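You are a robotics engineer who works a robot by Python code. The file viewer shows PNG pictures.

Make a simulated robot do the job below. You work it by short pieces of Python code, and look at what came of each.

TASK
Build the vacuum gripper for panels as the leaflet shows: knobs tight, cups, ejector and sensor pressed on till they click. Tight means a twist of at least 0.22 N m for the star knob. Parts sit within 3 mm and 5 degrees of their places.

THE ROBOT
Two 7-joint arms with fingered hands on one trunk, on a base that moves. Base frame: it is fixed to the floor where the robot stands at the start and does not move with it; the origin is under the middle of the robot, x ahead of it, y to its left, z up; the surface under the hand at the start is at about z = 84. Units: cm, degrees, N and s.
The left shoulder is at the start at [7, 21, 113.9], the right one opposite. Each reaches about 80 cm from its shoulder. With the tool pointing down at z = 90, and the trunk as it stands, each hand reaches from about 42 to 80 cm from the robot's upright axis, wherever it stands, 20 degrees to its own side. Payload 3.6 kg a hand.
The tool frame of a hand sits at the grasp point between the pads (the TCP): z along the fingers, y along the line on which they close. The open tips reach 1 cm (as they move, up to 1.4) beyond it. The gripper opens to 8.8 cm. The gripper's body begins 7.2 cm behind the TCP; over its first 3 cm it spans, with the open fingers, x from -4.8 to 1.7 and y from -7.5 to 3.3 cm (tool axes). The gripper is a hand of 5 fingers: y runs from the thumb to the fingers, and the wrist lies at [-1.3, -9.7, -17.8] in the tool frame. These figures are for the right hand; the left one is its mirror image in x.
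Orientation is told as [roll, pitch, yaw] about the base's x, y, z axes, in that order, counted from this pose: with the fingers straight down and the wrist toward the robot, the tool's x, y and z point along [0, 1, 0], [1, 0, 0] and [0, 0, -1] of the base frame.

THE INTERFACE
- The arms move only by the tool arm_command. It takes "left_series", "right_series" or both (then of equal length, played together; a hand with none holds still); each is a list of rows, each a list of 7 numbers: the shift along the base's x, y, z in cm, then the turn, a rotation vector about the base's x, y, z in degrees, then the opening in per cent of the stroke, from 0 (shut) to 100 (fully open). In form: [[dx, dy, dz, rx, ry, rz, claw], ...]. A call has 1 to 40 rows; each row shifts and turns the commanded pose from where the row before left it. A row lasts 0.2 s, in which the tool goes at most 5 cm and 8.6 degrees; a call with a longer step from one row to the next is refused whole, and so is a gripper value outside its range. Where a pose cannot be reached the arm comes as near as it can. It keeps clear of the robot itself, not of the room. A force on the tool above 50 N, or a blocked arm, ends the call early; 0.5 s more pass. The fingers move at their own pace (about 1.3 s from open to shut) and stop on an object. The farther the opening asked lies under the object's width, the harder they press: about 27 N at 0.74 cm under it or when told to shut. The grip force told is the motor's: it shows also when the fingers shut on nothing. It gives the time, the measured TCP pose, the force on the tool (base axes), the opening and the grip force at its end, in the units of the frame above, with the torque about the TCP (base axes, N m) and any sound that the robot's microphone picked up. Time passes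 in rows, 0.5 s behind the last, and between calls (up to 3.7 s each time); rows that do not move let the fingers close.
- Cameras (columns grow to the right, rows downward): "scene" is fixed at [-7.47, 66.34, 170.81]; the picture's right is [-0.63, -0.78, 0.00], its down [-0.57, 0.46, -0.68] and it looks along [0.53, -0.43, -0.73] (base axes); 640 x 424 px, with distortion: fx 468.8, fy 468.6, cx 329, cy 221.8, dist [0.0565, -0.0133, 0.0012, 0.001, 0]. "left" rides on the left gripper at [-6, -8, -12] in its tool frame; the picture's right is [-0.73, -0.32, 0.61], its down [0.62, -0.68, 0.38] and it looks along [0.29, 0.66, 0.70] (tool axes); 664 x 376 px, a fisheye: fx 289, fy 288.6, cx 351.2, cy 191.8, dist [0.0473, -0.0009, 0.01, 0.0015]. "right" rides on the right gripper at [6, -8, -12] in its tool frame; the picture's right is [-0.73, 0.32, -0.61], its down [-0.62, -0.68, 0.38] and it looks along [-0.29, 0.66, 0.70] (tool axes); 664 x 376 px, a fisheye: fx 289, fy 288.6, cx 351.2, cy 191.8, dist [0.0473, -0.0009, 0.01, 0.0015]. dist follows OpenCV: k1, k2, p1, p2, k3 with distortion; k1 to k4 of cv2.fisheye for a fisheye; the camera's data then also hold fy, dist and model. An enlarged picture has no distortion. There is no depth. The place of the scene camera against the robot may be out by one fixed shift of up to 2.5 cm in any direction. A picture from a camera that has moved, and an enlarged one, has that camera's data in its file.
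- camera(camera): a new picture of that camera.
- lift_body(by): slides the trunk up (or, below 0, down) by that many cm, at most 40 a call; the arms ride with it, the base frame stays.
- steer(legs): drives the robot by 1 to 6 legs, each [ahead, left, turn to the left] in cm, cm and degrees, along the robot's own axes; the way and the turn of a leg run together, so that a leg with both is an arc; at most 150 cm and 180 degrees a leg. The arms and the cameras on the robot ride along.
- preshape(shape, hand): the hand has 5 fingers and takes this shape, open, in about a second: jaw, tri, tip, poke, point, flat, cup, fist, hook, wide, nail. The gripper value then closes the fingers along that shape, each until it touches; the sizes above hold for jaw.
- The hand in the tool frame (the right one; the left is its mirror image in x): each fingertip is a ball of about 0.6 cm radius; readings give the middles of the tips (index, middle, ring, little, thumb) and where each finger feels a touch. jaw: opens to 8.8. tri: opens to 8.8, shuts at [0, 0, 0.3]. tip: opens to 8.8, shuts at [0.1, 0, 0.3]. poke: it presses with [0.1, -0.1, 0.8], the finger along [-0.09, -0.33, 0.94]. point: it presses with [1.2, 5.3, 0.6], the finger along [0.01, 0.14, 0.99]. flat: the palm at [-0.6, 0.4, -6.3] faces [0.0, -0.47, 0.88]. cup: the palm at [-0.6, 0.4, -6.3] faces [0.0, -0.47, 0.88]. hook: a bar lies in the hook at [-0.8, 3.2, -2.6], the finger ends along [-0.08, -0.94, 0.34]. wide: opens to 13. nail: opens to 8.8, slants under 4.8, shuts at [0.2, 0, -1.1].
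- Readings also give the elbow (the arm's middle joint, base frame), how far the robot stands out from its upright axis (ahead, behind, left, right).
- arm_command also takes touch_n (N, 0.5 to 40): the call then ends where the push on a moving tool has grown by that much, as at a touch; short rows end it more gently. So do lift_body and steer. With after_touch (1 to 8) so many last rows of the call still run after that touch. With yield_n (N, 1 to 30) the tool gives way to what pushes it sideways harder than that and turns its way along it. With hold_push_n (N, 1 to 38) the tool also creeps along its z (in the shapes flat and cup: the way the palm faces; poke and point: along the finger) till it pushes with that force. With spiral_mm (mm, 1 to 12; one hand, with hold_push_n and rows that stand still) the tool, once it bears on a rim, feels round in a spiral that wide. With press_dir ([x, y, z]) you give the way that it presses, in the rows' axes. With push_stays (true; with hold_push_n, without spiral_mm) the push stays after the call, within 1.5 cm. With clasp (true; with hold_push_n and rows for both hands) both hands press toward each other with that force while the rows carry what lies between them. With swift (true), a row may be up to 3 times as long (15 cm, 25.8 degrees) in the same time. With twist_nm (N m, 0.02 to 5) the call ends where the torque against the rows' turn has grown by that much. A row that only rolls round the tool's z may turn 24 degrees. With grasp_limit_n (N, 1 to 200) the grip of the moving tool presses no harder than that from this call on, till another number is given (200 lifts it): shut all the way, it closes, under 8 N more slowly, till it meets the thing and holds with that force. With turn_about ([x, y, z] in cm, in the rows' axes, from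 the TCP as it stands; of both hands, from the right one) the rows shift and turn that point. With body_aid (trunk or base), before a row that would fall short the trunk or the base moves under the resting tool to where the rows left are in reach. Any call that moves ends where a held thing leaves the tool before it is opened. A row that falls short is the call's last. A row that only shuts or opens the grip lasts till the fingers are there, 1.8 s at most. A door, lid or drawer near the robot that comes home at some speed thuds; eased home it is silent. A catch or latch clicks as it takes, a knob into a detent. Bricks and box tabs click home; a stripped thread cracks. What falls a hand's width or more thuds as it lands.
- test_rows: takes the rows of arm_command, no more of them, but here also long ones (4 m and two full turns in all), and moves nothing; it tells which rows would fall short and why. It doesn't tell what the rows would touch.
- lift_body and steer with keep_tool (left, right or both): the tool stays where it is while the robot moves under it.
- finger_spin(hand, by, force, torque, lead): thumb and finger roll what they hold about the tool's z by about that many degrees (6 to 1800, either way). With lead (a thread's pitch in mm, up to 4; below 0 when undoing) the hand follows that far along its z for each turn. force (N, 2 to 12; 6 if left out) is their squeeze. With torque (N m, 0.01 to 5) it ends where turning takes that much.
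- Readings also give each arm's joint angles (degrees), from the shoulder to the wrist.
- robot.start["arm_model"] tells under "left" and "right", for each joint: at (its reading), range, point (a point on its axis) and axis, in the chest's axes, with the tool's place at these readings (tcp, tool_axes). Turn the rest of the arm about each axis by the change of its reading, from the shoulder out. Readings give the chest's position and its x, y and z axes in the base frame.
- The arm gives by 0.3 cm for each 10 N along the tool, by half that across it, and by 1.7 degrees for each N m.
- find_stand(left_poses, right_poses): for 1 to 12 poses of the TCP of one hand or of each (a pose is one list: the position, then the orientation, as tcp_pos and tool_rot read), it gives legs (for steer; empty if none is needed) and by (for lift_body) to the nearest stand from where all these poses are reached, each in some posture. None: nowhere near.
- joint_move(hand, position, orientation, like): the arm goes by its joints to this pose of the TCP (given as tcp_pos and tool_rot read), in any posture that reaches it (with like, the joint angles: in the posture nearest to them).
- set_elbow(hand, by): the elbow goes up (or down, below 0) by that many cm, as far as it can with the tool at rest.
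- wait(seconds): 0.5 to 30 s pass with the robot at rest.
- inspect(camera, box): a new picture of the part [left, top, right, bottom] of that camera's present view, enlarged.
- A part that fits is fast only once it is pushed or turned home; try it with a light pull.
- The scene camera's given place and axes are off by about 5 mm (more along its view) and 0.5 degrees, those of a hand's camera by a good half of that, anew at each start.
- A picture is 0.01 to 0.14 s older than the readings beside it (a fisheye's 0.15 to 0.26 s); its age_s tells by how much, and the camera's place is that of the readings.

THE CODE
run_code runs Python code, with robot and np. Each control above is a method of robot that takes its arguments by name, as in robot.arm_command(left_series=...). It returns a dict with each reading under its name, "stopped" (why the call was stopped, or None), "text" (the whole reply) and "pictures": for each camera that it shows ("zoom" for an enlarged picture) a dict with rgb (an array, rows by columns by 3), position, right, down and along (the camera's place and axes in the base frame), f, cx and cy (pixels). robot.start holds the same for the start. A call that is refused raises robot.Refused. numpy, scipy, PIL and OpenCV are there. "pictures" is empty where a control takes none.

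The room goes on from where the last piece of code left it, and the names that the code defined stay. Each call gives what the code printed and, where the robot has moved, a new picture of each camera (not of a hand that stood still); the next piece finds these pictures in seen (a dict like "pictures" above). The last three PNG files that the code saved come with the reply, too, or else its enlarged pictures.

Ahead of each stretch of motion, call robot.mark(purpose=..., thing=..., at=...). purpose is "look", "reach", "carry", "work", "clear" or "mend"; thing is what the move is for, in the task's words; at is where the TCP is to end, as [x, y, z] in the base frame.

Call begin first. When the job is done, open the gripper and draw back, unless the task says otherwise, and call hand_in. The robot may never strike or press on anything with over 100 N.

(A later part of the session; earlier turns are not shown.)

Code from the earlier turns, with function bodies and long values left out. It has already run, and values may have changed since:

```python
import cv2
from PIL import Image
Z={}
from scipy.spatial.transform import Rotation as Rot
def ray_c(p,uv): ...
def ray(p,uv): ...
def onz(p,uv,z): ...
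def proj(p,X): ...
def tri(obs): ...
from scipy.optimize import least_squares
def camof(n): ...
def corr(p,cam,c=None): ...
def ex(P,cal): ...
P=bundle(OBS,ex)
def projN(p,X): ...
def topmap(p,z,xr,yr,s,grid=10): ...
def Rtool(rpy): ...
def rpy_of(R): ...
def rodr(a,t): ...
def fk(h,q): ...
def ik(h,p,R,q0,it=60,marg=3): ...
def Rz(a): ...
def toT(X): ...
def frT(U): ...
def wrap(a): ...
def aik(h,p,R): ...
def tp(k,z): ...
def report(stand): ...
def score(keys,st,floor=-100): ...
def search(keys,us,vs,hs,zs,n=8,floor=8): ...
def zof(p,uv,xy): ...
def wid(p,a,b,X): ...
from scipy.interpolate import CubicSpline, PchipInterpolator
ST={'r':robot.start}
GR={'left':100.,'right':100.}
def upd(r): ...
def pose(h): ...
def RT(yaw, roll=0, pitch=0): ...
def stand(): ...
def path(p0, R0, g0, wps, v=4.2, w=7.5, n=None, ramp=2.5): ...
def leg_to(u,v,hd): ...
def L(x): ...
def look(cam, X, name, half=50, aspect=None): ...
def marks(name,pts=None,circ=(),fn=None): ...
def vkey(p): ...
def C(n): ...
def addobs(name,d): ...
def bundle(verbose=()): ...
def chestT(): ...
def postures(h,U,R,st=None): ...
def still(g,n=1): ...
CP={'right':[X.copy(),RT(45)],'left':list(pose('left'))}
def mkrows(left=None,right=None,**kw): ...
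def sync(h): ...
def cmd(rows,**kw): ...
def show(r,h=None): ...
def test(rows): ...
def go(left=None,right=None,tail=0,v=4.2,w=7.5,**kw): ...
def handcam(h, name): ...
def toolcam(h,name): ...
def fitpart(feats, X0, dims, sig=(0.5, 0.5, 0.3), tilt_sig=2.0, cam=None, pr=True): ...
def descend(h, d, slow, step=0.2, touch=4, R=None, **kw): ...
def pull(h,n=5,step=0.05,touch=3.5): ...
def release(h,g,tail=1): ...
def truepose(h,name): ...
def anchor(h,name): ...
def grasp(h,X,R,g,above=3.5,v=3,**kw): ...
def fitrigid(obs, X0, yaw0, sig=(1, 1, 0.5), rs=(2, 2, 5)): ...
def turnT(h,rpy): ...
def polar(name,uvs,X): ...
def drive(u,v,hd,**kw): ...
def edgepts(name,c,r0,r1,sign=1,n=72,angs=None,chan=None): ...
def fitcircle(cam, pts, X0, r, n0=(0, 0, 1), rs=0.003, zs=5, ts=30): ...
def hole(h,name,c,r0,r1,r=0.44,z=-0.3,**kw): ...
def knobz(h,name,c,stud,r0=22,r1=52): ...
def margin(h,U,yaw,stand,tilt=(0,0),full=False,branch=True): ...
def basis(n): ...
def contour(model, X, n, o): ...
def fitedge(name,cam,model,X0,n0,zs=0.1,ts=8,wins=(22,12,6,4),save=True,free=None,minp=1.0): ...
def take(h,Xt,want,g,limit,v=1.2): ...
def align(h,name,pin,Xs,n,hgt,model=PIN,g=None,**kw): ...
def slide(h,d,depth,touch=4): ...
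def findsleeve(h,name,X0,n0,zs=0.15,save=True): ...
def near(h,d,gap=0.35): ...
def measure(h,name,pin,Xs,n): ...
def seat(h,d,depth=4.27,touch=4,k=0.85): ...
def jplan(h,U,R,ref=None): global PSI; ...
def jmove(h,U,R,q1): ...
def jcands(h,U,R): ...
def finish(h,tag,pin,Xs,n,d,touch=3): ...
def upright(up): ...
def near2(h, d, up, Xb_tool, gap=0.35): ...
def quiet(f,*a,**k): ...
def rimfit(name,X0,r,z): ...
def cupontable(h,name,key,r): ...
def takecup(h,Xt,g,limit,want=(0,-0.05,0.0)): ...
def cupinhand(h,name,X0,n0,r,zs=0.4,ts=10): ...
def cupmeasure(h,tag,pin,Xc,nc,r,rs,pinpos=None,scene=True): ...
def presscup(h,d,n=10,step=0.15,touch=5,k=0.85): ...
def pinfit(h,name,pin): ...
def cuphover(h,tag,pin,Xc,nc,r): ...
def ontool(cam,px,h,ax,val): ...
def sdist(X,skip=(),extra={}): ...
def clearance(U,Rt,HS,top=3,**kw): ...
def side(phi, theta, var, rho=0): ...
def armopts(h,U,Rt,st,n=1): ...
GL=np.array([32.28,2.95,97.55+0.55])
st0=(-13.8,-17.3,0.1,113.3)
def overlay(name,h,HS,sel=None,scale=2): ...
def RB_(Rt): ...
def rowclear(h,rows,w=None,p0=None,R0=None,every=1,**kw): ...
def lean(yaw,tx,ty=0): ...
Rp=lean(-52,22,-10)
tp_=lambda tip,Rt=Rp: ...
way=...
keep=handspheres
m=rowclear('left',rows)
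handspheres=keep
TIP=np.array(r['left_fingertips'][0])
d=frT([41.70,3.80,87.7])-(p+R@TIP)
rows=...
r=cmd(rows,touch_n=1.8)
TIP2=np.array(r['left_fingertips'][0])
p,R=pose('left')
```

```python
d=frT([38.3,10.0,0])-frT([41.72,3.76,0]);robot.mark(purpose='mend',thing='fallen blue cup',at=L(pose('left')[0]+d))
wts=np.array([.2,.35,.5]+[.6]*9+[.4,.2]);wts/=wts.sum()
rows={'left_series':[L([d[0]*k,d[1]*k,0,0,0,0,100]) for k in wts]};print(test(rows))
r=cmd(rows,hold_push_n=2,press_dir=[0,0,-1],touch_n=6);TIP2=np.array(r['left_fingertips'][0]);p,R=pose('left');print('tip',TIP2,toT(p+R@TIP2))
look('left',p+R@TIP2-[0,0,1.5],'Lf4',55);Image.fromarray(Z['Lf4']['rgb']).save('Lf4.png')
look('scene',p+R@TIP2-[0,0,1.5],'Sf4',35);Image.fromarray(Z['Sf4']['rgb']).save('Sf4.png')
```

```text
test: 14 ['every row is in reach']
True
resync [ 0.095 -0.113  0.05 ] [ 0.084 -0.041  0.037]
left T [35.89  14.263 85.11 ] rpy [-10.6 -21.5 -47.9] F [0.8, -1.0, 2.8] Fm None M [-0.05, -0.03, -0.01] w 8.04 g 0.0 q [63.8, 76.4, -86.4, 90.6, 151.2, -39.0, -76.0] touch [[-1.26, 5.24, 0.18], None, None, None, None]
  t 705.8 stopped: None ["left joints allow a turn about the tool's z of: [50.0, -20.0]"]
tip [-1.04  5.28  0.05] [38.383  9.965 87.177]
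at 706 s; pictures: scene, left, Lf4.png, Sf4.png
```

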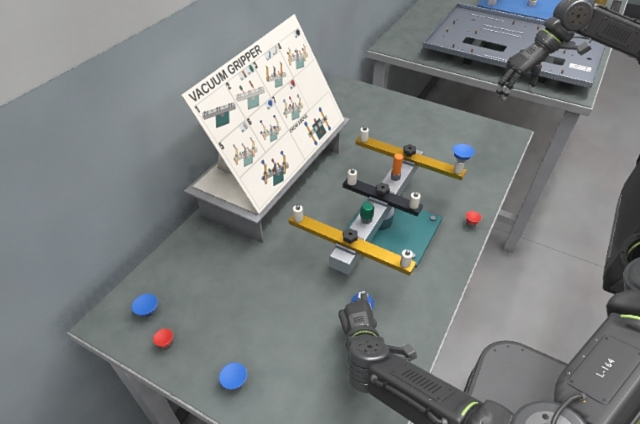

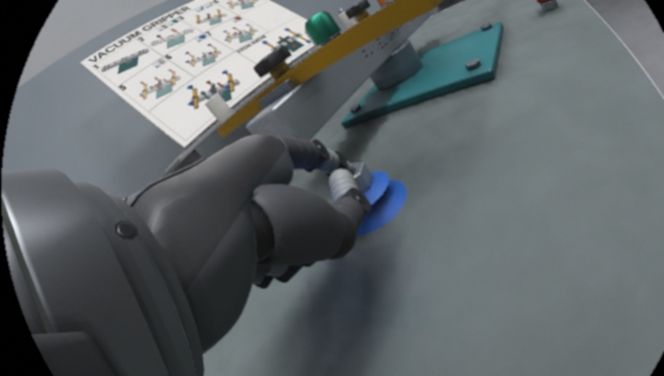

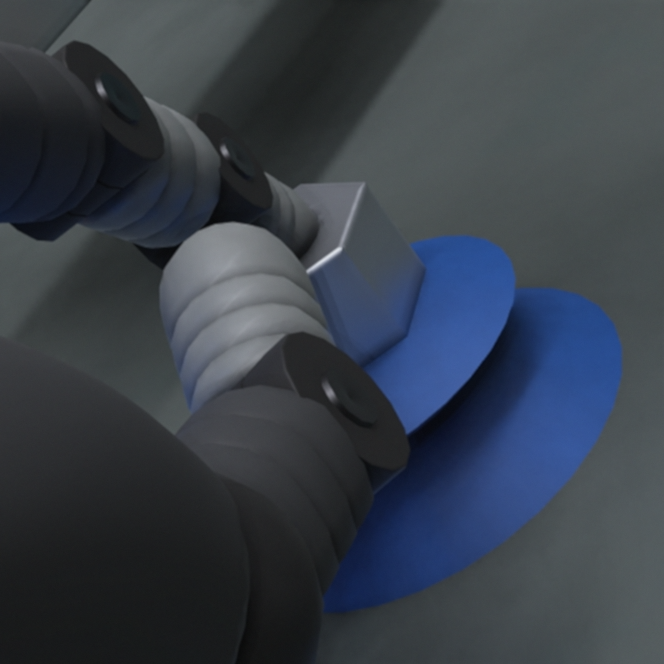

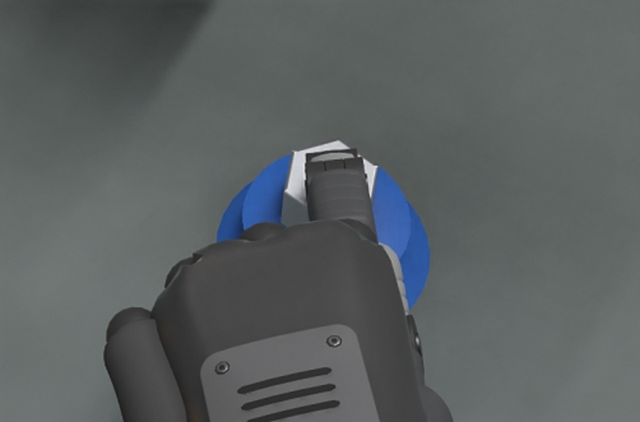

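```python
from scipy.spatial.transform import Slerp
cl=C('Lf4');Xr,_=fitedge('Lf4',cl,[('c',0,2.595,(-20,100))],frT([38.4,9.95,83.8]),(0,0,1),zs=0.002,ts=0.02,save=False);print(toT(Xr))
Xr,_=fitedge('Sf4',C('Sf4'),[('c',0,2.02,(60,140)),('c',0,2.02,(220,300))],frT([38.4,9.95,85.27]),(0,0,1),zs=0.002,ts=0.02,save=False);print(toT(Xr))
G2=np.array([toT(Xr)[0],toT(Xr)[1],86.38]);TH_=27
def half(R0,R1,s): return Slerp([0,1],Rot.from_matrix([R0,R1]))(s).as_matrix()
def fliprows(p0,R0,pts,R1,g,sign=1,n=26,lead=0.12,trail=0.1):
    # p0,pts in base; half turn from R0 to R1, the way given by sign
    rv=Rot.from_matrix(R1@R0.T).as_rotvec(degrees=True);a=np.linalg.norm(rv);ax=rv/a
    if (ax@(R0@[0,.6,.8]))*sign<0: ax=-ax;a=360-a
    ps=np.array([p0]+[q for _,q in pts]);f=PchipInterpolator([0]+[s for s,_ in pts],ps)
    k=np.arange(n)+.5;sp=np.minimum(1,np.minimum(k,n-k)/2.5);t=np.r_[0,np.cumsum(sp)];t/=t[-1]
    w=np.clip(np.minimum(t[1:]-lead*.5,1-trail*.5-t[:-1])/0.1,0,1)*np.diff(t);w/=w.sum()
    return [[float(x) for x in np.r_[f(t[i+1])-f(t[i]),ax*a*w[i],g]] for i in range(n)]
def coarse(rows,m):
    out=[]
    for i in range(0,len(rows),m):
        b=np.array(rows[i:i+m]);Rr=Rot.identity()
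        for x in b: Rr=Rot.from_rotvec(x[3:6],degrees=True)*Rr
        out.append([float(x) for x in np.r_[b[:,:3].sum(0),Rr.as_rotvec(degrees=True),b[-1,6]]])
    return out
p0,R0=CP['left']
for phi in(-77.5,-17.5):
    Rk=side(phi,TH_,1);Uk=G2-Rk@[0,0,.3];print('pick',phi,armopts('left',Uk,Rk,st0),clearance(Uk,Rk,handspheres(3.4)))
    Uh=Uk-Rk[:,2]*2.6+[0,0,1.2]
    ra=path(p0,R0,100,[(p0+[0,0,2.5],R0,None),(frT([35,15,92]),half(R0,RB_(Rk),.5),None),(frT(Uh),RB_(Rk),None),(frT(Uk),RB_(Rk),None)],v=2.5)
    for phi2 in(-30,-20,-10,0,10):
        Rq=side(phi2,-TH_,-1);Uq=GL-Rq@[0,0,.3]
        rb=fliprows(frT(Uk),RB_(Rk),[(.12,frT(Uk+[-.3,.5,4])),(.45,frT([32,14,102])),(.8,frT(Uq+[-1.5,3,5.5])),(1,frT(Uq+[0,0,3]))],RB_(Rq),0,n=32)
        rows={'left_series':coarse(ra,2)+coarse(rb,2)+[[0,0,-3.2,0,0,0,0]]}
        print('  ',phi2,end=' ');test(rows)
```

```text
Lf4 top [31.993 23.447 83.8  ] tilt [-0. -0.] inliers 17 / 17 
[38.43   9.822 83.8  ]
Sf4 top [31.889 23.463 85.27 ] tilt [-0. -0.] inliers 20 / 22 
[38.339  9.876 85.27 ]
pick -77.5 [(44, [1.0, 53.0, -7.0, 100.0, 99.0, -33.0, 22.0], [-4.0, 28.0, 95.0], np.float64(4.9), np.float64(23.2))] [(0.69, 'table', 'little'), (3.78, 'beam', 'index'), (7.46, 'barL', 'thumb')]
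   -30 test: 25 ['left hand would fall short: row 25 (row 25: joint 6, 7 at its end (1 is at the shoulder); short by 2.3 cm and 0.0 degrees; another posture of the arm reaches the last pose; with body_aid the robot looks for a place from which the rows are in reach)']
   -20 test: 25 ['left hand would fall short: row 25 (row 25: joint 6, 7 at its end (1 is at the shoulder); short by 1.6 cm and 0.0 degrees; another posture of the arm reaches the last pose; with body_aid the robot looks for a place from which the rows are in reach)']
   -10 test: 25 ['every row is in reach']
   0 test: 25 ['every row is in reach']
   10 test: 25 ['left hand would fall short: row 17, 18, 19, 20, 21 (row 17: joint 4 at its end (1 is at the shoulder); short by 0.5 cm and 3.0 degrees; another posture of the arm reaches the last pose; with body_aid the robot looks for a place from which the rows are in reach)']
pick -17.5 [(20, [-7.0, 8.0, -1.0, 124.0, -24.0, -55.0, 104.0], [-8.0, 8.0, 83.0], np.float64(4.3), np.float64(3.1))] [(0.69, 'table', 'little'), (2.19, 'LN', 'camera'), (2.71, 'barL', 'bracket')]
   -30 test: 28 ['every row is in reach']
   -20 test: 28 ['every row is in reach']
   -10 test: 28 ['every row is in reach']
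   0 test: 28 ['every row is in reach']
   10 test: 28 ['every row is in reach']
at 706 s; pictures: scene
```

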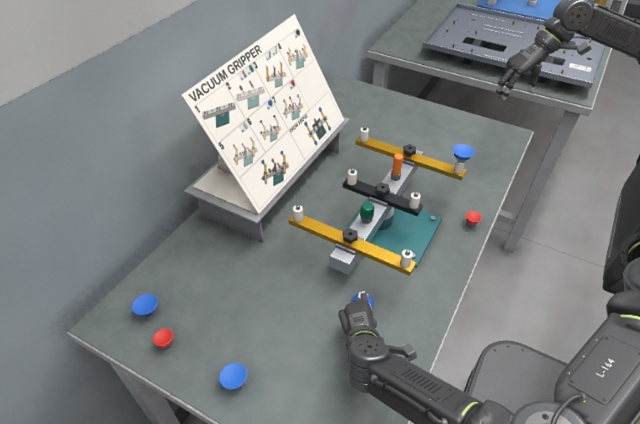

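```python
Rk=side(-77.5,TH_,1);Uk=G2-Rk@[0,0,.3];Uh=Uk-Rk[:,2]*2.6+[0,0,0.6]
robot.mark(purpose='mend',thing='fallen blue cup',at=L(frT(Uh)))
rows=mkrows(left=[(p0+[0,0,2.0],R0,None),(frT([36.3,15,90.5]),half(R0,RB_(Rk),.4),None),(frT(Uh+[-.3,1,1.2]),half(R0,RB_(Rk),.9),None),(frT(Uh),RB_(Rk),None)],v=2.0);rows['left_series']+=still(100,1)
keep=handspheres;handspheres=pointspheres;m=rowclear('left',rows,extra={'cup':(G2[:2],1.2,(84,86.9))});handspheres=keep
assert test(rows)
r=cmd(rows)
r=upd(robot.preshape(shape='tip',hand='left'));GR['left']=100;show(r,'left');print(r['left_fingertips'],toT(r['left_elbow']))
look('left',frT(G2)-[0,0,.8],'Lf5',55);handcam('left','Lf5');Image.fromarray(Z['Lf5']['rgb']).save('Lf5.png')
look('scene',frT(G2),'Sf5',40);Image.fromarray(Z['Sf5']['rgb']).resize((1280,848),Image.LANCZOS).save('Sf5.png')
```

```text
0 [35.9 14.3 85.5] [(0.12, 'cup', 'index'), (1.76, 'table', 'thumb')]
1 [35.9 14.3 86.6] [(1.26, 'cup', 'index'), (2.9, 'table', 'thumb')]
2 [36.  14.4 88.4] [(3.15, 'cup', 'index'), (4.69, 'table', 'thumb')]
3 [36.1 14.6 89.4] [(4.27, 'cup', 'index'), (4.86, 'beam', 'index')]
4 [36.2 14.8 90. ] [(4.92, 'beam', 'index'), (5.02, 'cup', 'index')]
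5 [36.3 15.  90.4] [(5.12, 'beam', 'index'), (5.57, 'cup', 'index')]
6 [36.3 15.  90.5] [(5.34, 'beam', 'index'), (5.81, 'cup', 'index')]
7 [36.5 14.8 90.4] [(5.48, 'beam', 'index'), (5.88, 'cup', 'index')]
8 [36.7 14.6 90.3] [(5.56, 'beam', 'index'), (5.87, 'cup', 'index')]
9 [37.  14.2 90.1] [(5.52, 'table', 'little'), (5.6, 'beam', 'index')]
10 [37.3 13.8 89.8] [(4.75, 'table', 'little'), (5.14, 'cup', 'thumb')]
11 [37.5 13.2 89.3] [(3.86, 'table', 'little'), (4.36, 'cup', 'thumb')]
12 [37.7 12.6 88.6] [(2.83, 'table', 'little'), (3.37, 'cup', 'thumb')]
13 [37.8 12.4 88.3] [(2.47, 'table', 'little'), (3.02, 'cup', 'thumb')]
14 [37.8 12.4 88.3] [(2.47, 'table', 'little'), (3.02, 'cup', 'thumb')]
test: 15 ['every row is in reach']
dev [-0.165  0.071 -0.127] [ 0.057 -0.082  0.1  ]
left T [37.616 12.47  88.17 ] rpy [-63.   -0.1  12.6] F [1.2, 0.8, -0.3] Fm None M [0.02, 0.01, 0.01] w 0.0 g 0.1 q [29.3, 78.9, -54.3, 100.6, 164.7, -14.9, -22.9] touch None
  t 709.1 stopped: None ["left joints allow a turn about the tool's z of: [80.0, 0.0]"]
left T [37.61  12.429 88.18 ] rpy [-62.9  -0.1  12.6] F [-0.7, -0.3, 0.8] Fm None M [0.0, 0.03, 0.01] w 8.25 g 0.0 q [29.5, 78.9, -54.5, 100.8, 164.6, -14.8, -22.7] touch None
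  t 710.0 stopped: None []
[[-0.05, 5.05, 0.1], [0.73, -0.39, -4.14], [2.09, -0.65, -4.92], [3.09, -0.84, -5.29], [-0.21, -4.42, 0.32]] [ -1.602  33.495 106.69 ]
at 710 s; pictures: scene, left, Lf5.png, Sf5.png
```

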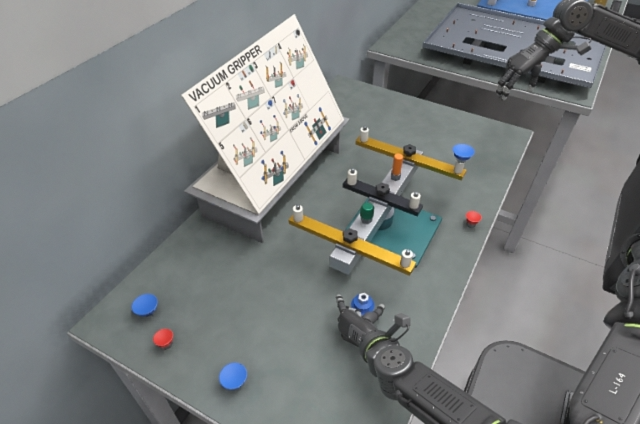

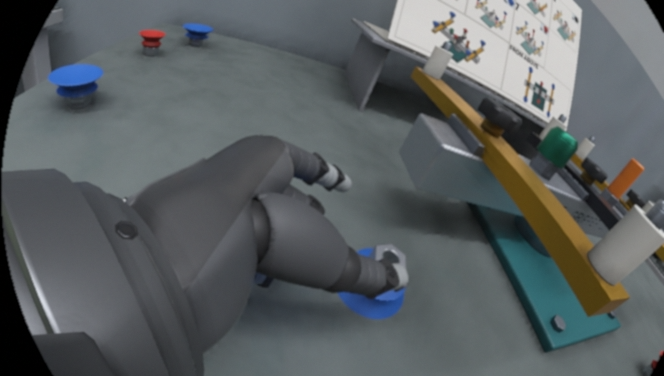

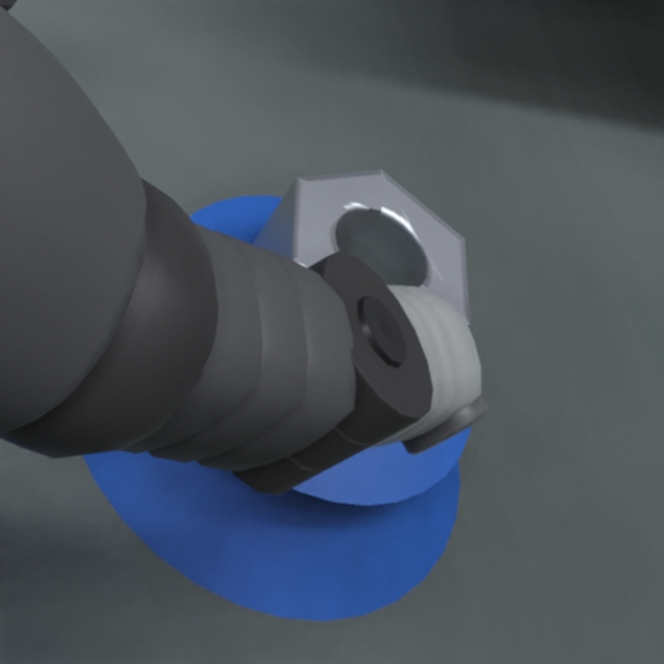

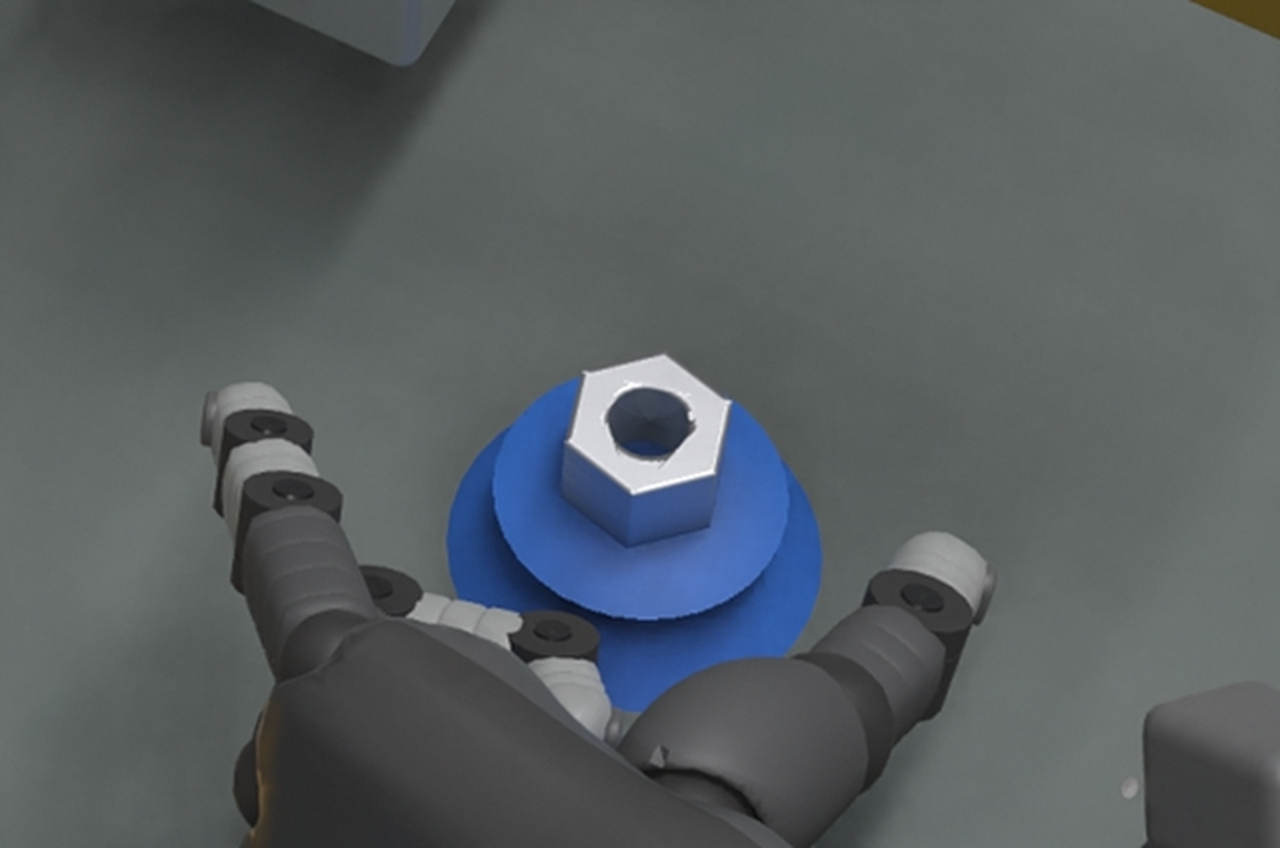

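```python
cs=C('Sf5');cl=C('Lf5')
Hs=np.array([toT(onz(cs,(a/2,b/2),86.88)) for a,b in[(585,372),(665,354),(731,403),(716,472),(634,491),(567,442)]]);c_=Hs.mean(0);print('scene',c_,np.degrees(np.arctan2(*(Hs-c_)[:,1::-1].T)))
Hl=np.array([toT(onz(cl,q,86.88)) for q in[(298,178),(382,171),(465,238),(469,322),(295,260)]]);cl_=(Hl[0]+Hl[3]+Hl[2]+Hl[4])/4;print('hand',cl_,np.linalg.norm((Hl-cl_)[:,:2],axis=1))
X,e=tri([(cs,(585/2,372/2)),(cl,(298,178))]);print(toT(X),e);X,e=tri([(cs,(665/2,354/2)),(cl,(382,171))]);print(toT(X),e);X,e=tri([(cs,(731/2,403/2)),(cl,(465,238))]);print(toT(X),e)
pt,Rt=truepose('left','Lf5');print('true',toT(pt),'read',toT(pose('left')[0]))
```

```text
scene [38.103 10.133 86.88 ] [ -14.915  -74.684 -135.504  165.943  105.247   44.918]
hand [38.094  9.736 86.88 ] [1.199 1.178 1.208 1.189 1.192]
[39.24  10.095 86.692] [0.321 0.321]
[38.092 10.149 88.186] [0.227 0.227]
[36.847 10.26  88.658] [0.174 0.174]
true [37.508 12.404 88.148] read [37.61  12.429 88.18 ]
at 710 s; pictures: none, as the robot has not moved
```

```python
print(Hs,Hl,toT(cl['position']))
Xr,_=fitedge('Lf5',cl,[('c',0,2.595,(-60,60))],frT([38.1,10.0,83.8]),(0,0,1),zs=0.002,ts=0.02,save=False);print('rim hand',toT(Xr))
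Xr,_=fitedge('Sf5',cs,[('c',0,2.02,(-120,120))],frT([38.1,10.1,85.27]),(0,0,1),zs=0.002,ts=0.02,save=False);print('bellows scene',toT(Xr))
print('beam corner scene',toT(onz(cs,(405/2,65/2),88.0)))
look('left',frT([43.3,7.2,90]),'Lf6',45);Image.fromarray(Z['Lf6']['rgb']).save('Lf6.png')
Xs_,_=pinfit('left','Lf7','LN')
```

```text
[[39.226  9.834 86.88 ]
 [38.403  9.038 86.88 ]
 [37.273  9.318 86.88 ]
 [36.973 10.416 86.88 ]
 [37.805 11.227 86.88 ]
 [38.939 10.966 86.88 ]] [[38.923 10.603 86.88 ]
 [39.235  9.443 86.88 ]
 [38.422  8.573 86.88 ]
 [37.263  8.885 86.88 ]
 [37.769 10.882 86.88 ]] [28.01  18.5   98.875]
Lf5 top [31.624 23.272 83.8  ] tilt [-0.  0.] inliers 12 / 17 
rim hand [38.023  9.798 83.8  ]
Sf5 top [31.587 23.645 85.27 ] tilt [-0.  0.] inliers 33 / 34 
bellows scene [38.127 10.157 85.27 ]
beam corner scene [43.386  7.197 88.   ]
Lf7 top [28.97  14.448 98.376] tilt [-0.006  0.009] inliers 43 / 81 
Lf7 top [29.116 14.173 98.382] tilt [ 0.021 -0.013] inliers 82 / 103 
sleeve [32.268  2.6   98.376] pin [32.301  2.29  98.382] known [32.307  2.873 98.389]
at 710 s; pictures: Lf6.png, Lf7.png
```

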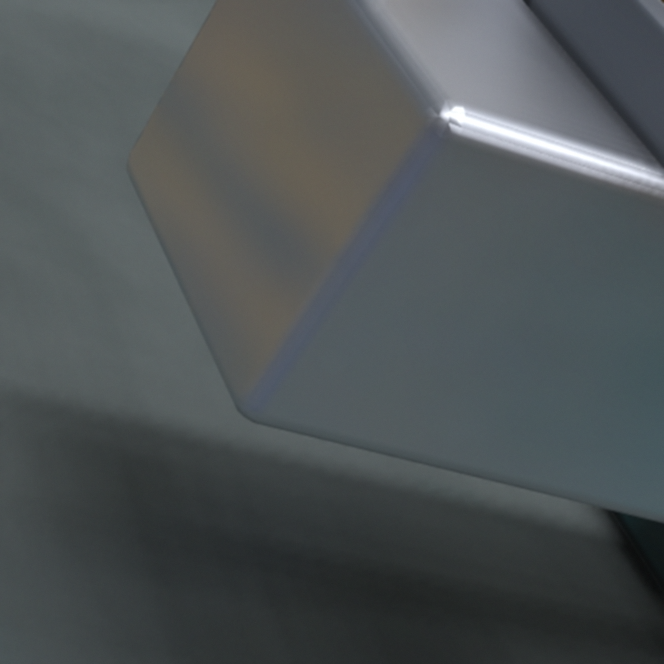

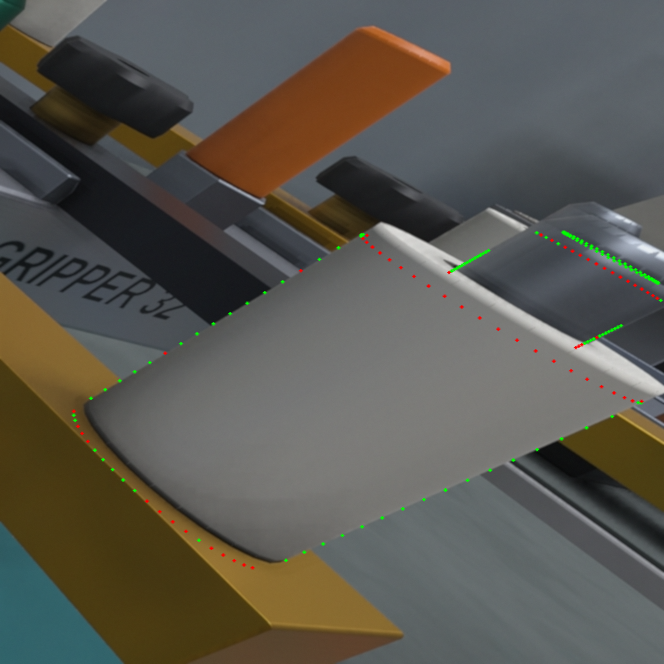

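```python
pt,Rt=truepose('left','Lf5');ft=np.array(ST['r']['left_fingertips'])
im=np.array(Image.fromarray(Z['Sf5']['rgb']).resize((1280,848),Image.LANCZOS))
for off,col in((np.zeros(3),(255,0,0)),(frT([0.2,0.24,-0.22]),(0,255,0))):
    for q in([-0.05,5.0,0.15],[-0.1,-4.5,0.3],ft[1]):
        X=pt+off+Rt@np.array(q);uv=projN(cs,X[None])[0]*2;cv2.circle(im,(int(uv[0]),int(uv[1])),int(0.58*cs['f']*2/((X-cs['position'])@cs['along'])),col,1)
Image.fromarray(im).save('Sf5.png')
UP=[('c',0,0.56,(0,360)),('c',1.61,2.02,(-30,60)),('c',1.61,2.02,(-170,-130)),('c',3.06,2.595,(-45,75))]
X,_=fitedge('Lf5',cl,[('c',0,0.56,(100,300)),('c',1.61,2.02,(-5,75)),('c',3.06,2.595,(-65,65))],frT([37.95,9.87,87.05]),(0,0,1),zs=0.5,ts=0.3,wins=(14,8,5,4));print(toT(X),Rt.T@(X-pt))
```

```text
Lf5 top [31.487 23.324 87.064] tilt [-0.086 -0.208] inliers 44 / 57 
[37.914  9.897 87.064] [-0.186 -0.155  2.751]
at 710 s; pictures: Sf5.png, Lf5.png
```

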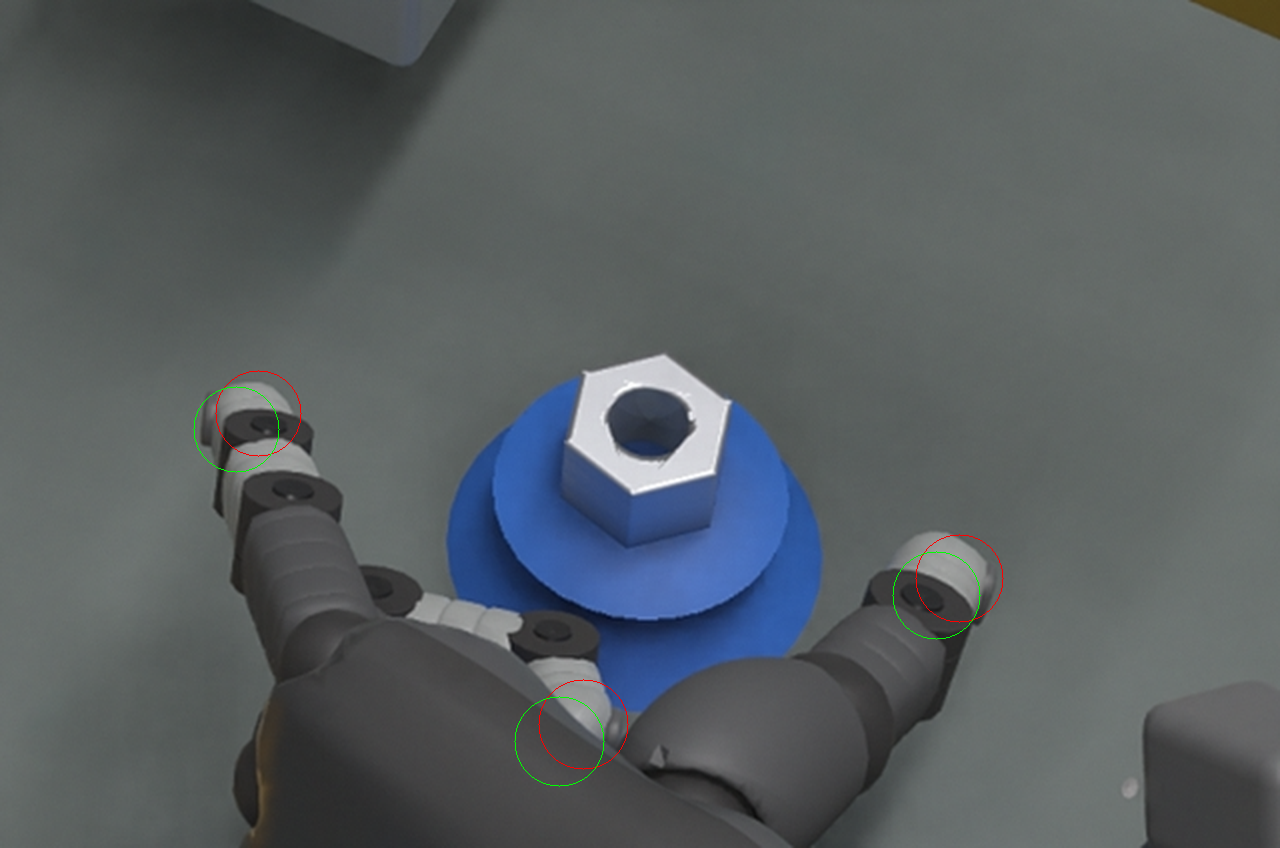

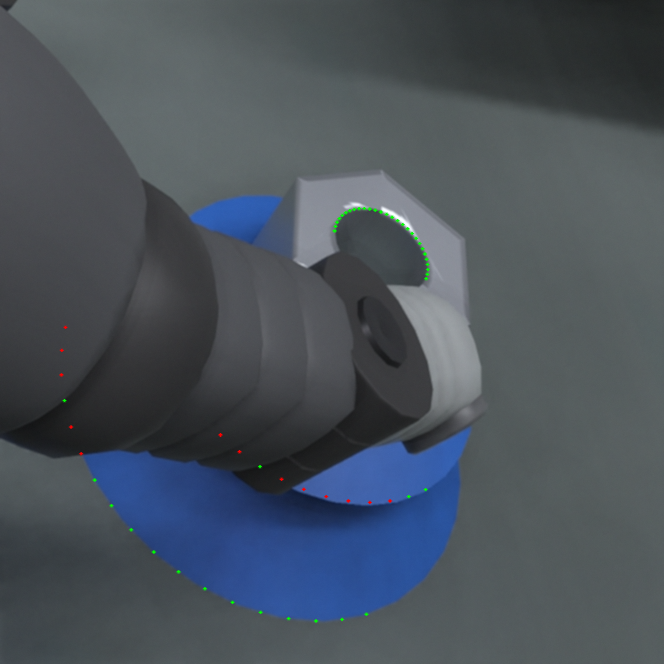

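```python
Xt=Rt.T@(X-pt);d=CP['left'][1]@(Xt-np.array([-0.445,-0.05,0.073]));print(toT(d));p=CP['left'][0]
robot.mark(purpose='mend',thing='fallen blue cup',at=L(p+d))
rows=mkrows(left=[(p+d*[.55,.55,.45],None,55),(p+d,None,42)],v=0.6);rows['left_series']+=still(42,1);assert test(rows)
r=cmd(rows,touch_n=3);print(r['left_fingertips'])
look('left',pose('left')[0],'Lf8',55);handcam('left','Lf8');cl=C('Lf8');pt,Rt=truepose('left','Lf8')
X,_=fitedge('Lf8',cl,[('c',0,0.56,(100,300)),('c',1.61,2.02,(-5,75)),('c',3.06,2.595,(-65,65))],X,(0,0,1),zs=0.3,ts=0.3,wins=(18,10,5,4));print(toT(X),Rt.T@(X-pt))
look('scene',frT(G2),'Sf8',30);Image.fromarray(Z['Sf8']['rgb']).resize((1280,848),Image.LANCZOS).save('Sf8.png')
```

```text
[ 0.39  -2.237 -1.447]
test: 9 ['every row is in reach']
dev [ 0.035 -0.15   0.102] [ 0.125 -0.005 -0.025]
left T [38.165 10.029 86.92 ] rpy [-62.9  -0.1  12.5] F [-1.1, -0.6, 0.8] Fm None M [-0.02, 0.02, 0.01] w 3.64 g 0.0 q [24.1, 74.0, -48.0, 101.4, 146.9, -12.3, -8.4] touch None
  t 712.2 stopped: None ["left joints allow a turn about the tool's z of: [80.0, 0.0]"]
[[-0.03, 2.38, 0.32], [0.68, -0.33, -3.88], [2.12, -0.56, -4.59], [2.97, -0.67, -5.22], [-0.01, -2.56, 0.3]]
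Lf8 top [31.589 23.327 87.066] tilt [ 0.06  -0.094] inliers 30 / 57 
[38.01   9.862 87.066] [-0.29  -0.204 -0.035]
at 712 s; pictures: scene, left, Lf8.png, Sf8.png
```

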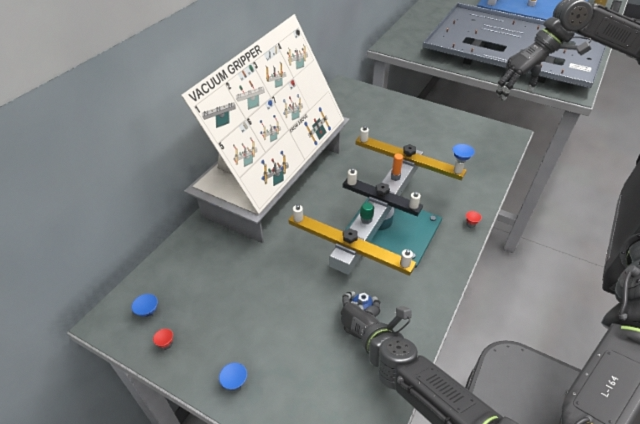

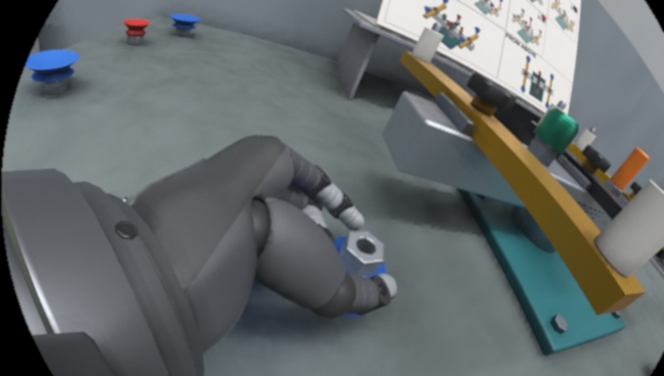

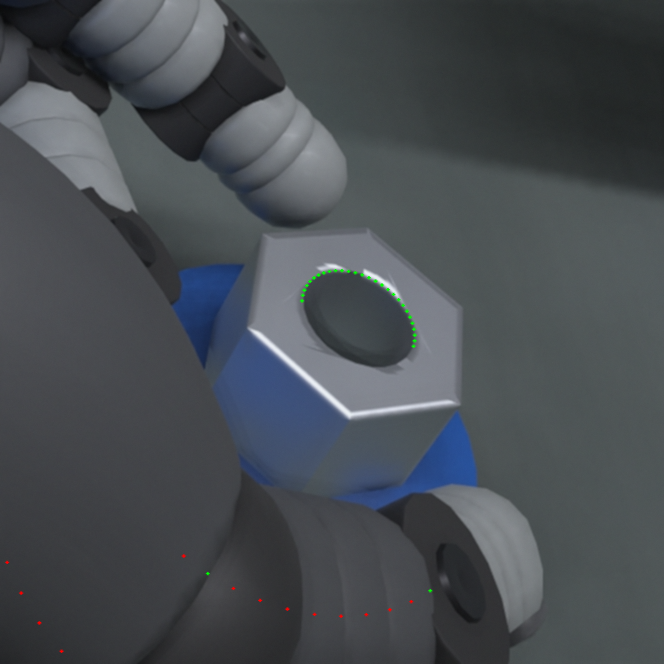

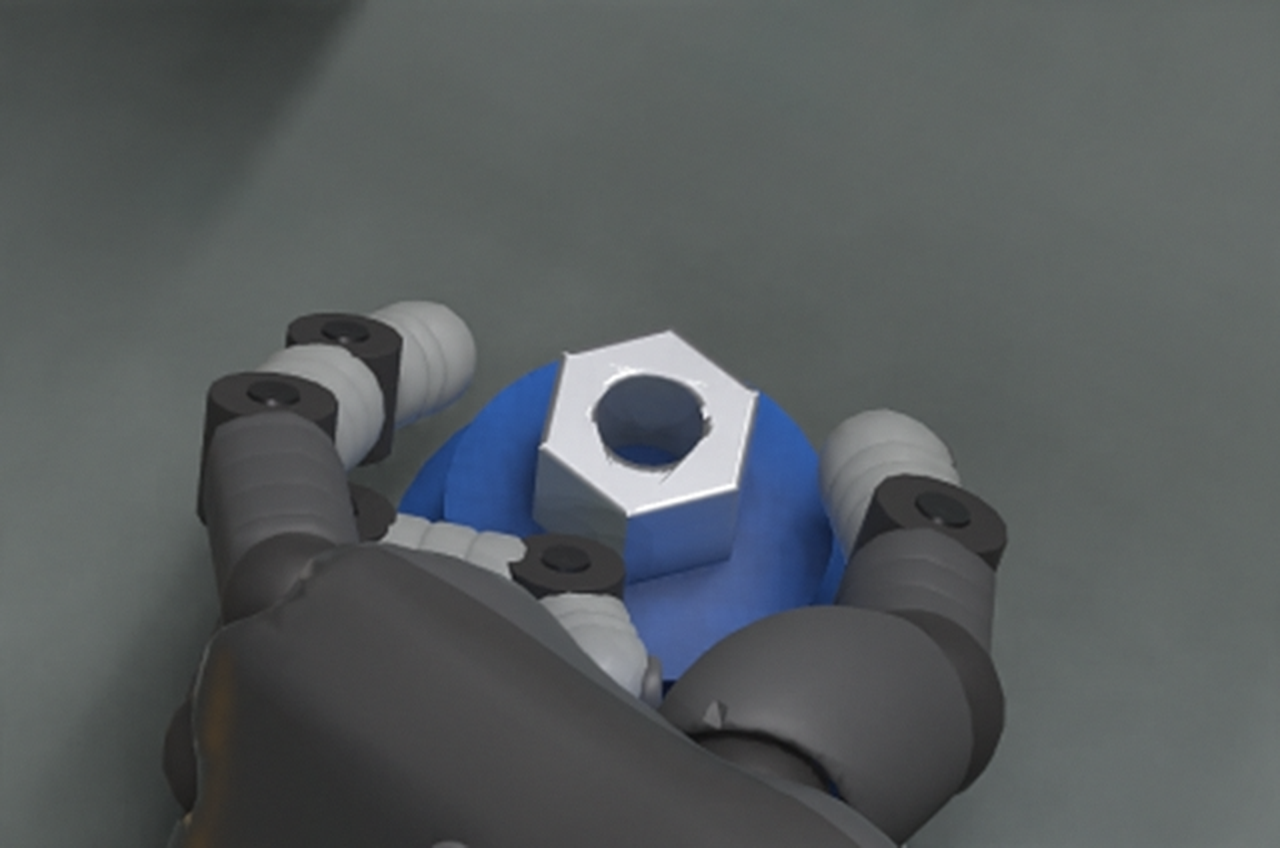

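```python
cs=C('Sf8');Hs=np.array([toT(onz(cs,(a/2,b/2),86.88)) for a,b in[(566,353),(671,330),(758,391),(740,489),(629,515),(541,446)]]);c_=Hs.mean(0);rh=np.linalg.norm((Hs-c_)[:,:2],axis=1);print(c_,rh,rh.mean())
def hexpnp(cam,pts,X0,n0,r,ts=0.5):
    pts=np.array(pts,float);ok=~np.isnan(pts[:,0]);best=None
    for sg in(1,-1):
      for a0 in np.arange(0,360,30):
        def f(x):
            n=Rot.from_rotvec(x[3:6],degrees=True).apply(n0);a,b=basis(np.array(n0,float));a,b=Rot.from_rotvec(x[3:6],degrees=True).apply([a,b]);t=np.radians(a0+sg*60*np.arange(6))[:,None]
            return np.r_[(projN(cam,x[:3]+r*(np.cos(t)*a+np.sin(t)*b))-pts)[ok].ravel(),(x[3:6]-(x[3:6]@n0)*np.array(n0))/ts]
        s=least_squares(f,np.r_[X0,0,0,0])
        if best is None or s.cost<best.cost: best=s
    return best.x[:3],Rot.from_rotvec(best.x[3:6],degrees=True).apply(n0),np.sqrt(2*best.cost/ok.sum())
nup=Rt.T@np.array([0,0,1.])
for r_ in(1.155,rh.mean()):
    Xh,nh,e=hexpnp(toolcam('left','Lf8'),[(264,233),(369,229),(461,304),(460,404),(350,416),(251,329)],[-.3,-.2,0],nup,r_);q=np.array([0,-.07,.3])-Xh;print(r_,Xh,nh,e,'tips below top',-q@nh,'forward',q@np.cross([0,1,0],-nh)*-1,toT(pt+Rt@Xh))
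for q in((418,358),(886,472)): print([toT(onz(cs,(q[0]/2,q[1]/2),z)).round(2) for z in(86.4,86.7)])
print([toT(pt+Rt@np.array(q)) for q in([0,2.4,.3],[0,-2.52,.3])])
```

```text
[38.115 10.129 86.88 ] [1.167 1.139 1.178 1.198 1.179 1.183] 1.1740682582028428
1.155 [-0.374 -0.285 -0.166] [-0.889 -0.006 -0.458] 1.9176015831965485 tips below top 0.5470886360937856 forward 0.2427833171566344 [37.913  9.92  87.201]
1.1740682582028428 [-0.283 -0.159  0.03 ] [-0.889 -0.006 -0.458] 1.917601583190187 tips below top 0.37541862054813757 forward 0.11066315962778091 [38.066  9.818 87.03 ]
[array([40.67, 10.31, 86.4 ]), array([40.59, 10.5 , 86.7 ])]
[array([35.84,  9.21, 86.4 ]), array([35.78,  9.41, 86.7 ])]
[array([40.589, 10.268, 86.661]), array([35.787,  9.194, 86.651])]
at 712 s; pictures: none, as the robot has not moved
```

```python
d=frT([-0.09,0.2,-0.15])
r=cmd({'left_series':[L([*d,0,0,0,36])]+still(36,1)+still(0)},grasp_limit_n=14);print(r['left_fingertips'])
look('left',pose('left')[0],'Lf9',50);handcam('left','Lf9');Image.fromarray(Z['Lf9']['rgb']).save('Lf9.png')
look('scene',frT(G2),'Sf9',30);Image.fromarray(Z['Sf9']['rgb']).resize((1280,848),Image.LANCZOS).save('Sf9.png')
```

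```text
dev [ 0.001 -0.016  0.046] [ 0.15  -0.086  0.081]
left T [38.046 10.324 86.74 ] rpy [-62.9  -0.2  12.6] F [0.1, 0.5, 0.7] Fm [0.03, -0.02, 0.16] M [0.01, 0.0, -0.01] w 1.98 g 6.0 q [22.8, 74.0, -46.9, 101.2, 147.6, -12.6, -9.4] touch [[0.02, 1.21, 0.24], None, None, None, [0.03, -1.11, 0.03]]
  t 714.3 stopped: None ["left joints allow a turn about the tool's z of: [80.0, 0.0]"]
[[-0.02, 1.39, 0.36], [0.7, -0.31, -4.46], [2.1, -0.53, -5.11], [3.0, -0.62, -5.6], [0.03, -1.42, 0.18]]
at 714 s; pictures: scene, left, Lf9.png, Sf9.png
```

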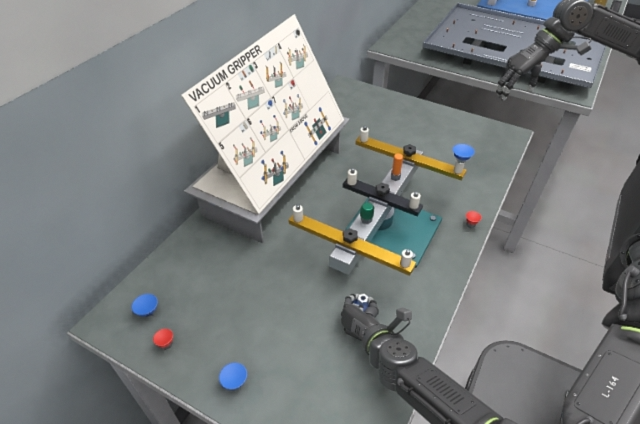

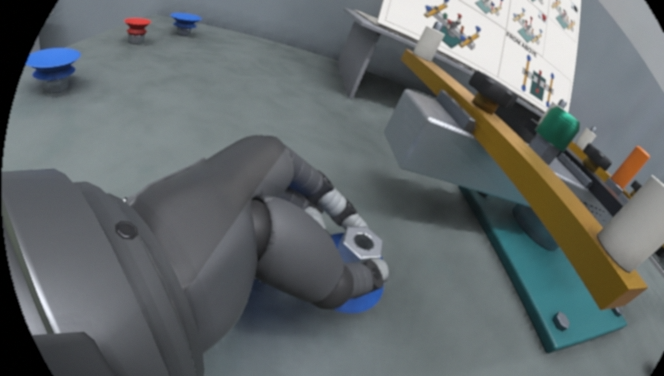

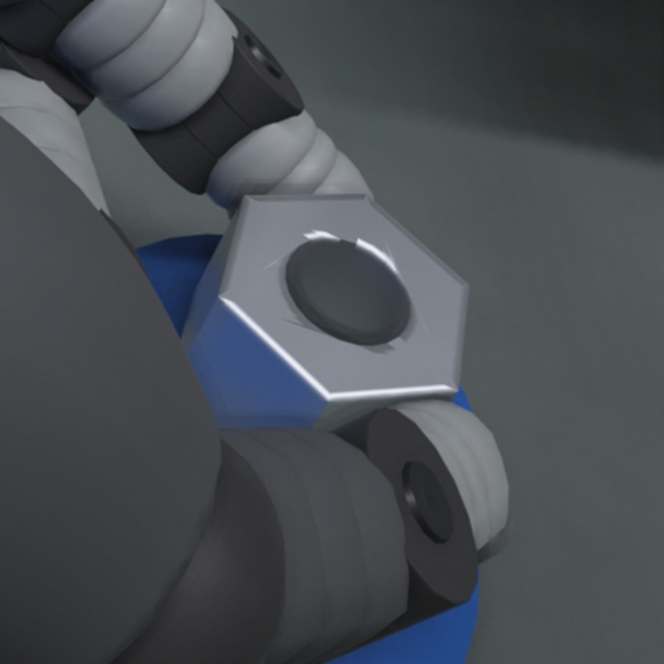

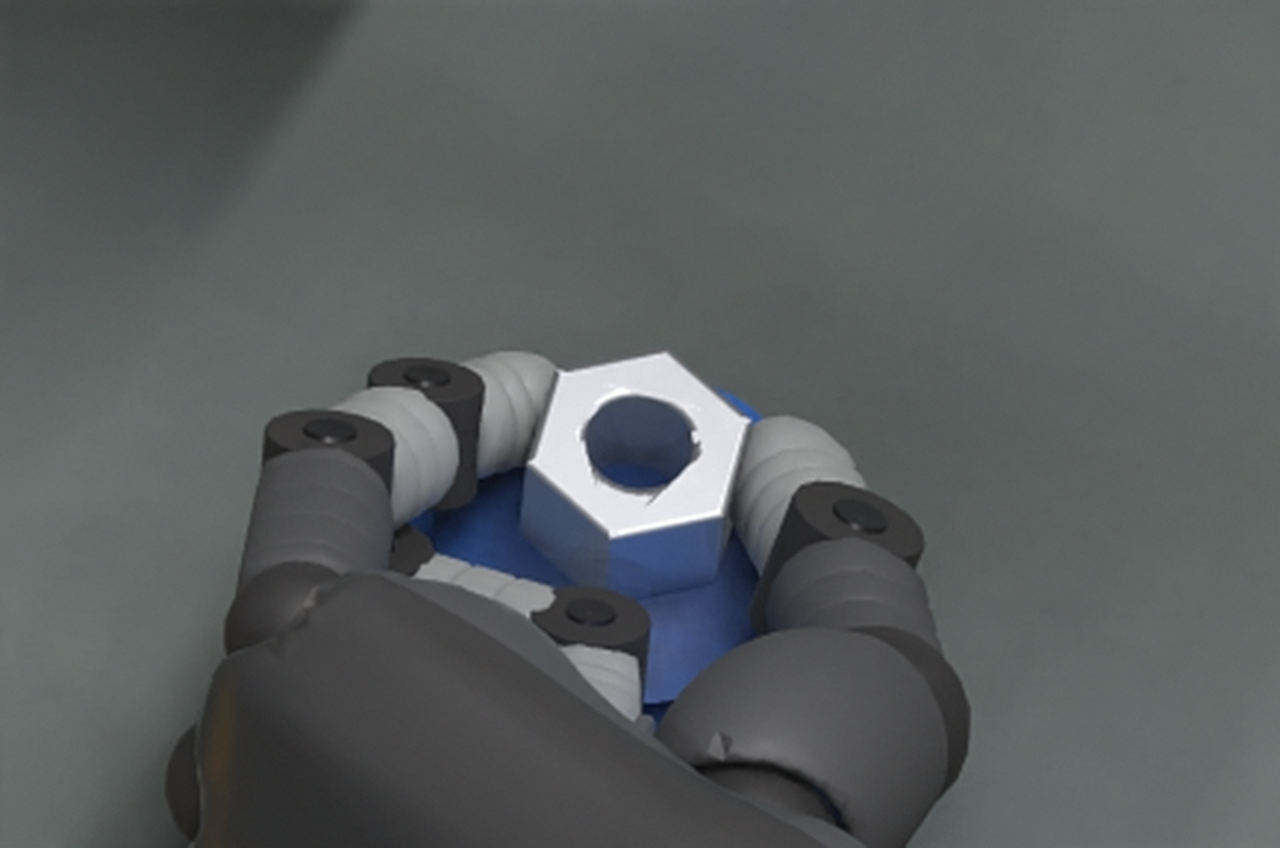

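```python
p,R=CP['left'];robot.mark(purpose='mend',thing='fallen blue cup',at=L(p+[0,0,3]))
go(left=[(p+[0,0,3],None,None)],v=1.2,tail=2);r=ST['r'];print(r['left_fingertips'])
look('left',pose('left')[0],'Lfa',50);handcam('left','Lfa');Image.fromarray(Z['Lfa']['rgb']).save('Lfa.png')
p0,R0=CP['left'];U0=toT(p0)
for phi2 in(-30,-20,-10,0,10):
    Rq=side(phi2,-TH_,-1);Uq=GL-Rq@[0,0,.3]
    rb=fliprows(p0,R0,[(.4,frT([35,14,101])),(.78,frT(Uq+[0,3,5.0])),(1,frT(Uq+[0,0,2.6]))],RB_(Rq),0,n=29)
    rows={'left_series':rb+[[0,0,-1,0,0,0,0]]*3};print(phi2,end=' ');test(rows)
    if phi2==-10: rowclear('left',rows,w=2,every=2)
```

```text
test: 8 ['every row is in reach']
dev [-0.068  0.059 -0.075] [ 0.113 -0.065  0.061]
left T [37.978 10.395 89.63 ] rpy [-62.9  -0.2  12.6] F [0.1, -0.4, -0.2] Fm [0.32, 0.28, -0.19] M [-0.02, 0.02, 0.0] w 2.05 g 6.8 q [25.1, 77.3, -46.5, 104.4, 141.3, -12.8, 0.4] touch [[-0.01, 1.2, 0.23], None, None, None, [0.07, -1.11, -0.08]]
  t 716.1 stopped: None ["left joints allow a turn about the tool's z of: [80.0, 0.0]"]
[[0.05, 1.51, 0.28], [0.65, -0.15, -4.94], [2.16, -0.56, -5.52], [3.06, -0.54, -5.98], [0.04, -1.46, 0.21]]
-30 test: 32 ['left hand would fall short: row 31, 32 (row 31: joint 6, 7 at its end (1 is at the shoulder); short by 1.3 cm and 1.0 degrees; another posture of the arm reaches the last pose; with body_aid the robot looks for a place from which the rows are in reach)']
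-20 test: 32 ['left hand would fall short: row 31, 32 (row 31: joint 6, 7 at its end (1 is at the shoulder); short by 0.7 cm and 0.0 degrees; another posture of the arm reaches the last pose; with body_aid the robot looks for a place from which the rows are in reach)']
-10 test: 32 ['every row is in reach']
0 [38.  10.5 90. ] [(4.17, 'table', 'little'), (4.35, 'beam', 'index')]
2 [37.4 11.6 92.3] [(5.54, 'beam', 'index'), (6.1, 'barL', 'thumb')]
4 [36.6 12.7 95.1] [(7.19, 'barL', 'thumb'), (7.33, 'beam', 'index')]
6 [35.9 13.4 97.4] [(8.37, 'barL', 'thumb'), (8.64, 'LN', 'thumb')]
8 [35.4 13.8 99.4] [(9.17, 'LN', 'thumb'), (9.49, 'barL', 'thumb')]
10 [ 35.   14.  100.7] [(9.62, 'LN', 'thumb'), (10.36, 'barL', 'thumb')]
12 [ 34.9  13.8 101.4] [(9.8, 'LN', 'thumb'), (10.72, 'barL', 'thumb')]
14 [ 34.4  12.5 101.9] [(8.95, 'LN', 'thumb'), (10.25, 'barL', 'thumb')]
16 [ 33.7  10.6 102.4] [(7.32, 'LN', 'index'), (9.37, 'barL', 'thumb')]
18 [ 32.9   8.5 102.8] [(5.81, 'LN', 'index'), (8.37, 'table', 'camera')]
20 [ 32.2   6.6 102.9] [(4.88, 'LN', 'thumb'), (6.73, 'table', 'camera')]
22 [ 31.9   5.4 102.9] [(4.01, 'LN', 'index'), (5.7, 'table', 'camera')]
24 [ 31.8   4.3 102.2] [(2.63, 'LN', 'index'), (4.99, 'table', 'camera')]
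26 [ 31.9   3.3 101.1] [(1.66, 'LN', 'index'), (4.05, 'barL', 'index')]
28 [ 32.    3.  100.6] [(1.44, 'LN', 'index'), (3.6, 'table', 'camera')]
30 [32.   3.  98.6] [(-0.03, 'LN', 'index'), (1.6, 'table', 'camera')]
31 [32.   3.  97.6] [(-0.12, 'LN', 'index'), (0.6, 'table', 'camera')]
0 test: 32 ['every row is in reach']
10 test: 32 ['every row is in reach']
at 716 s; pictures: scene, left, Lfa.png
```

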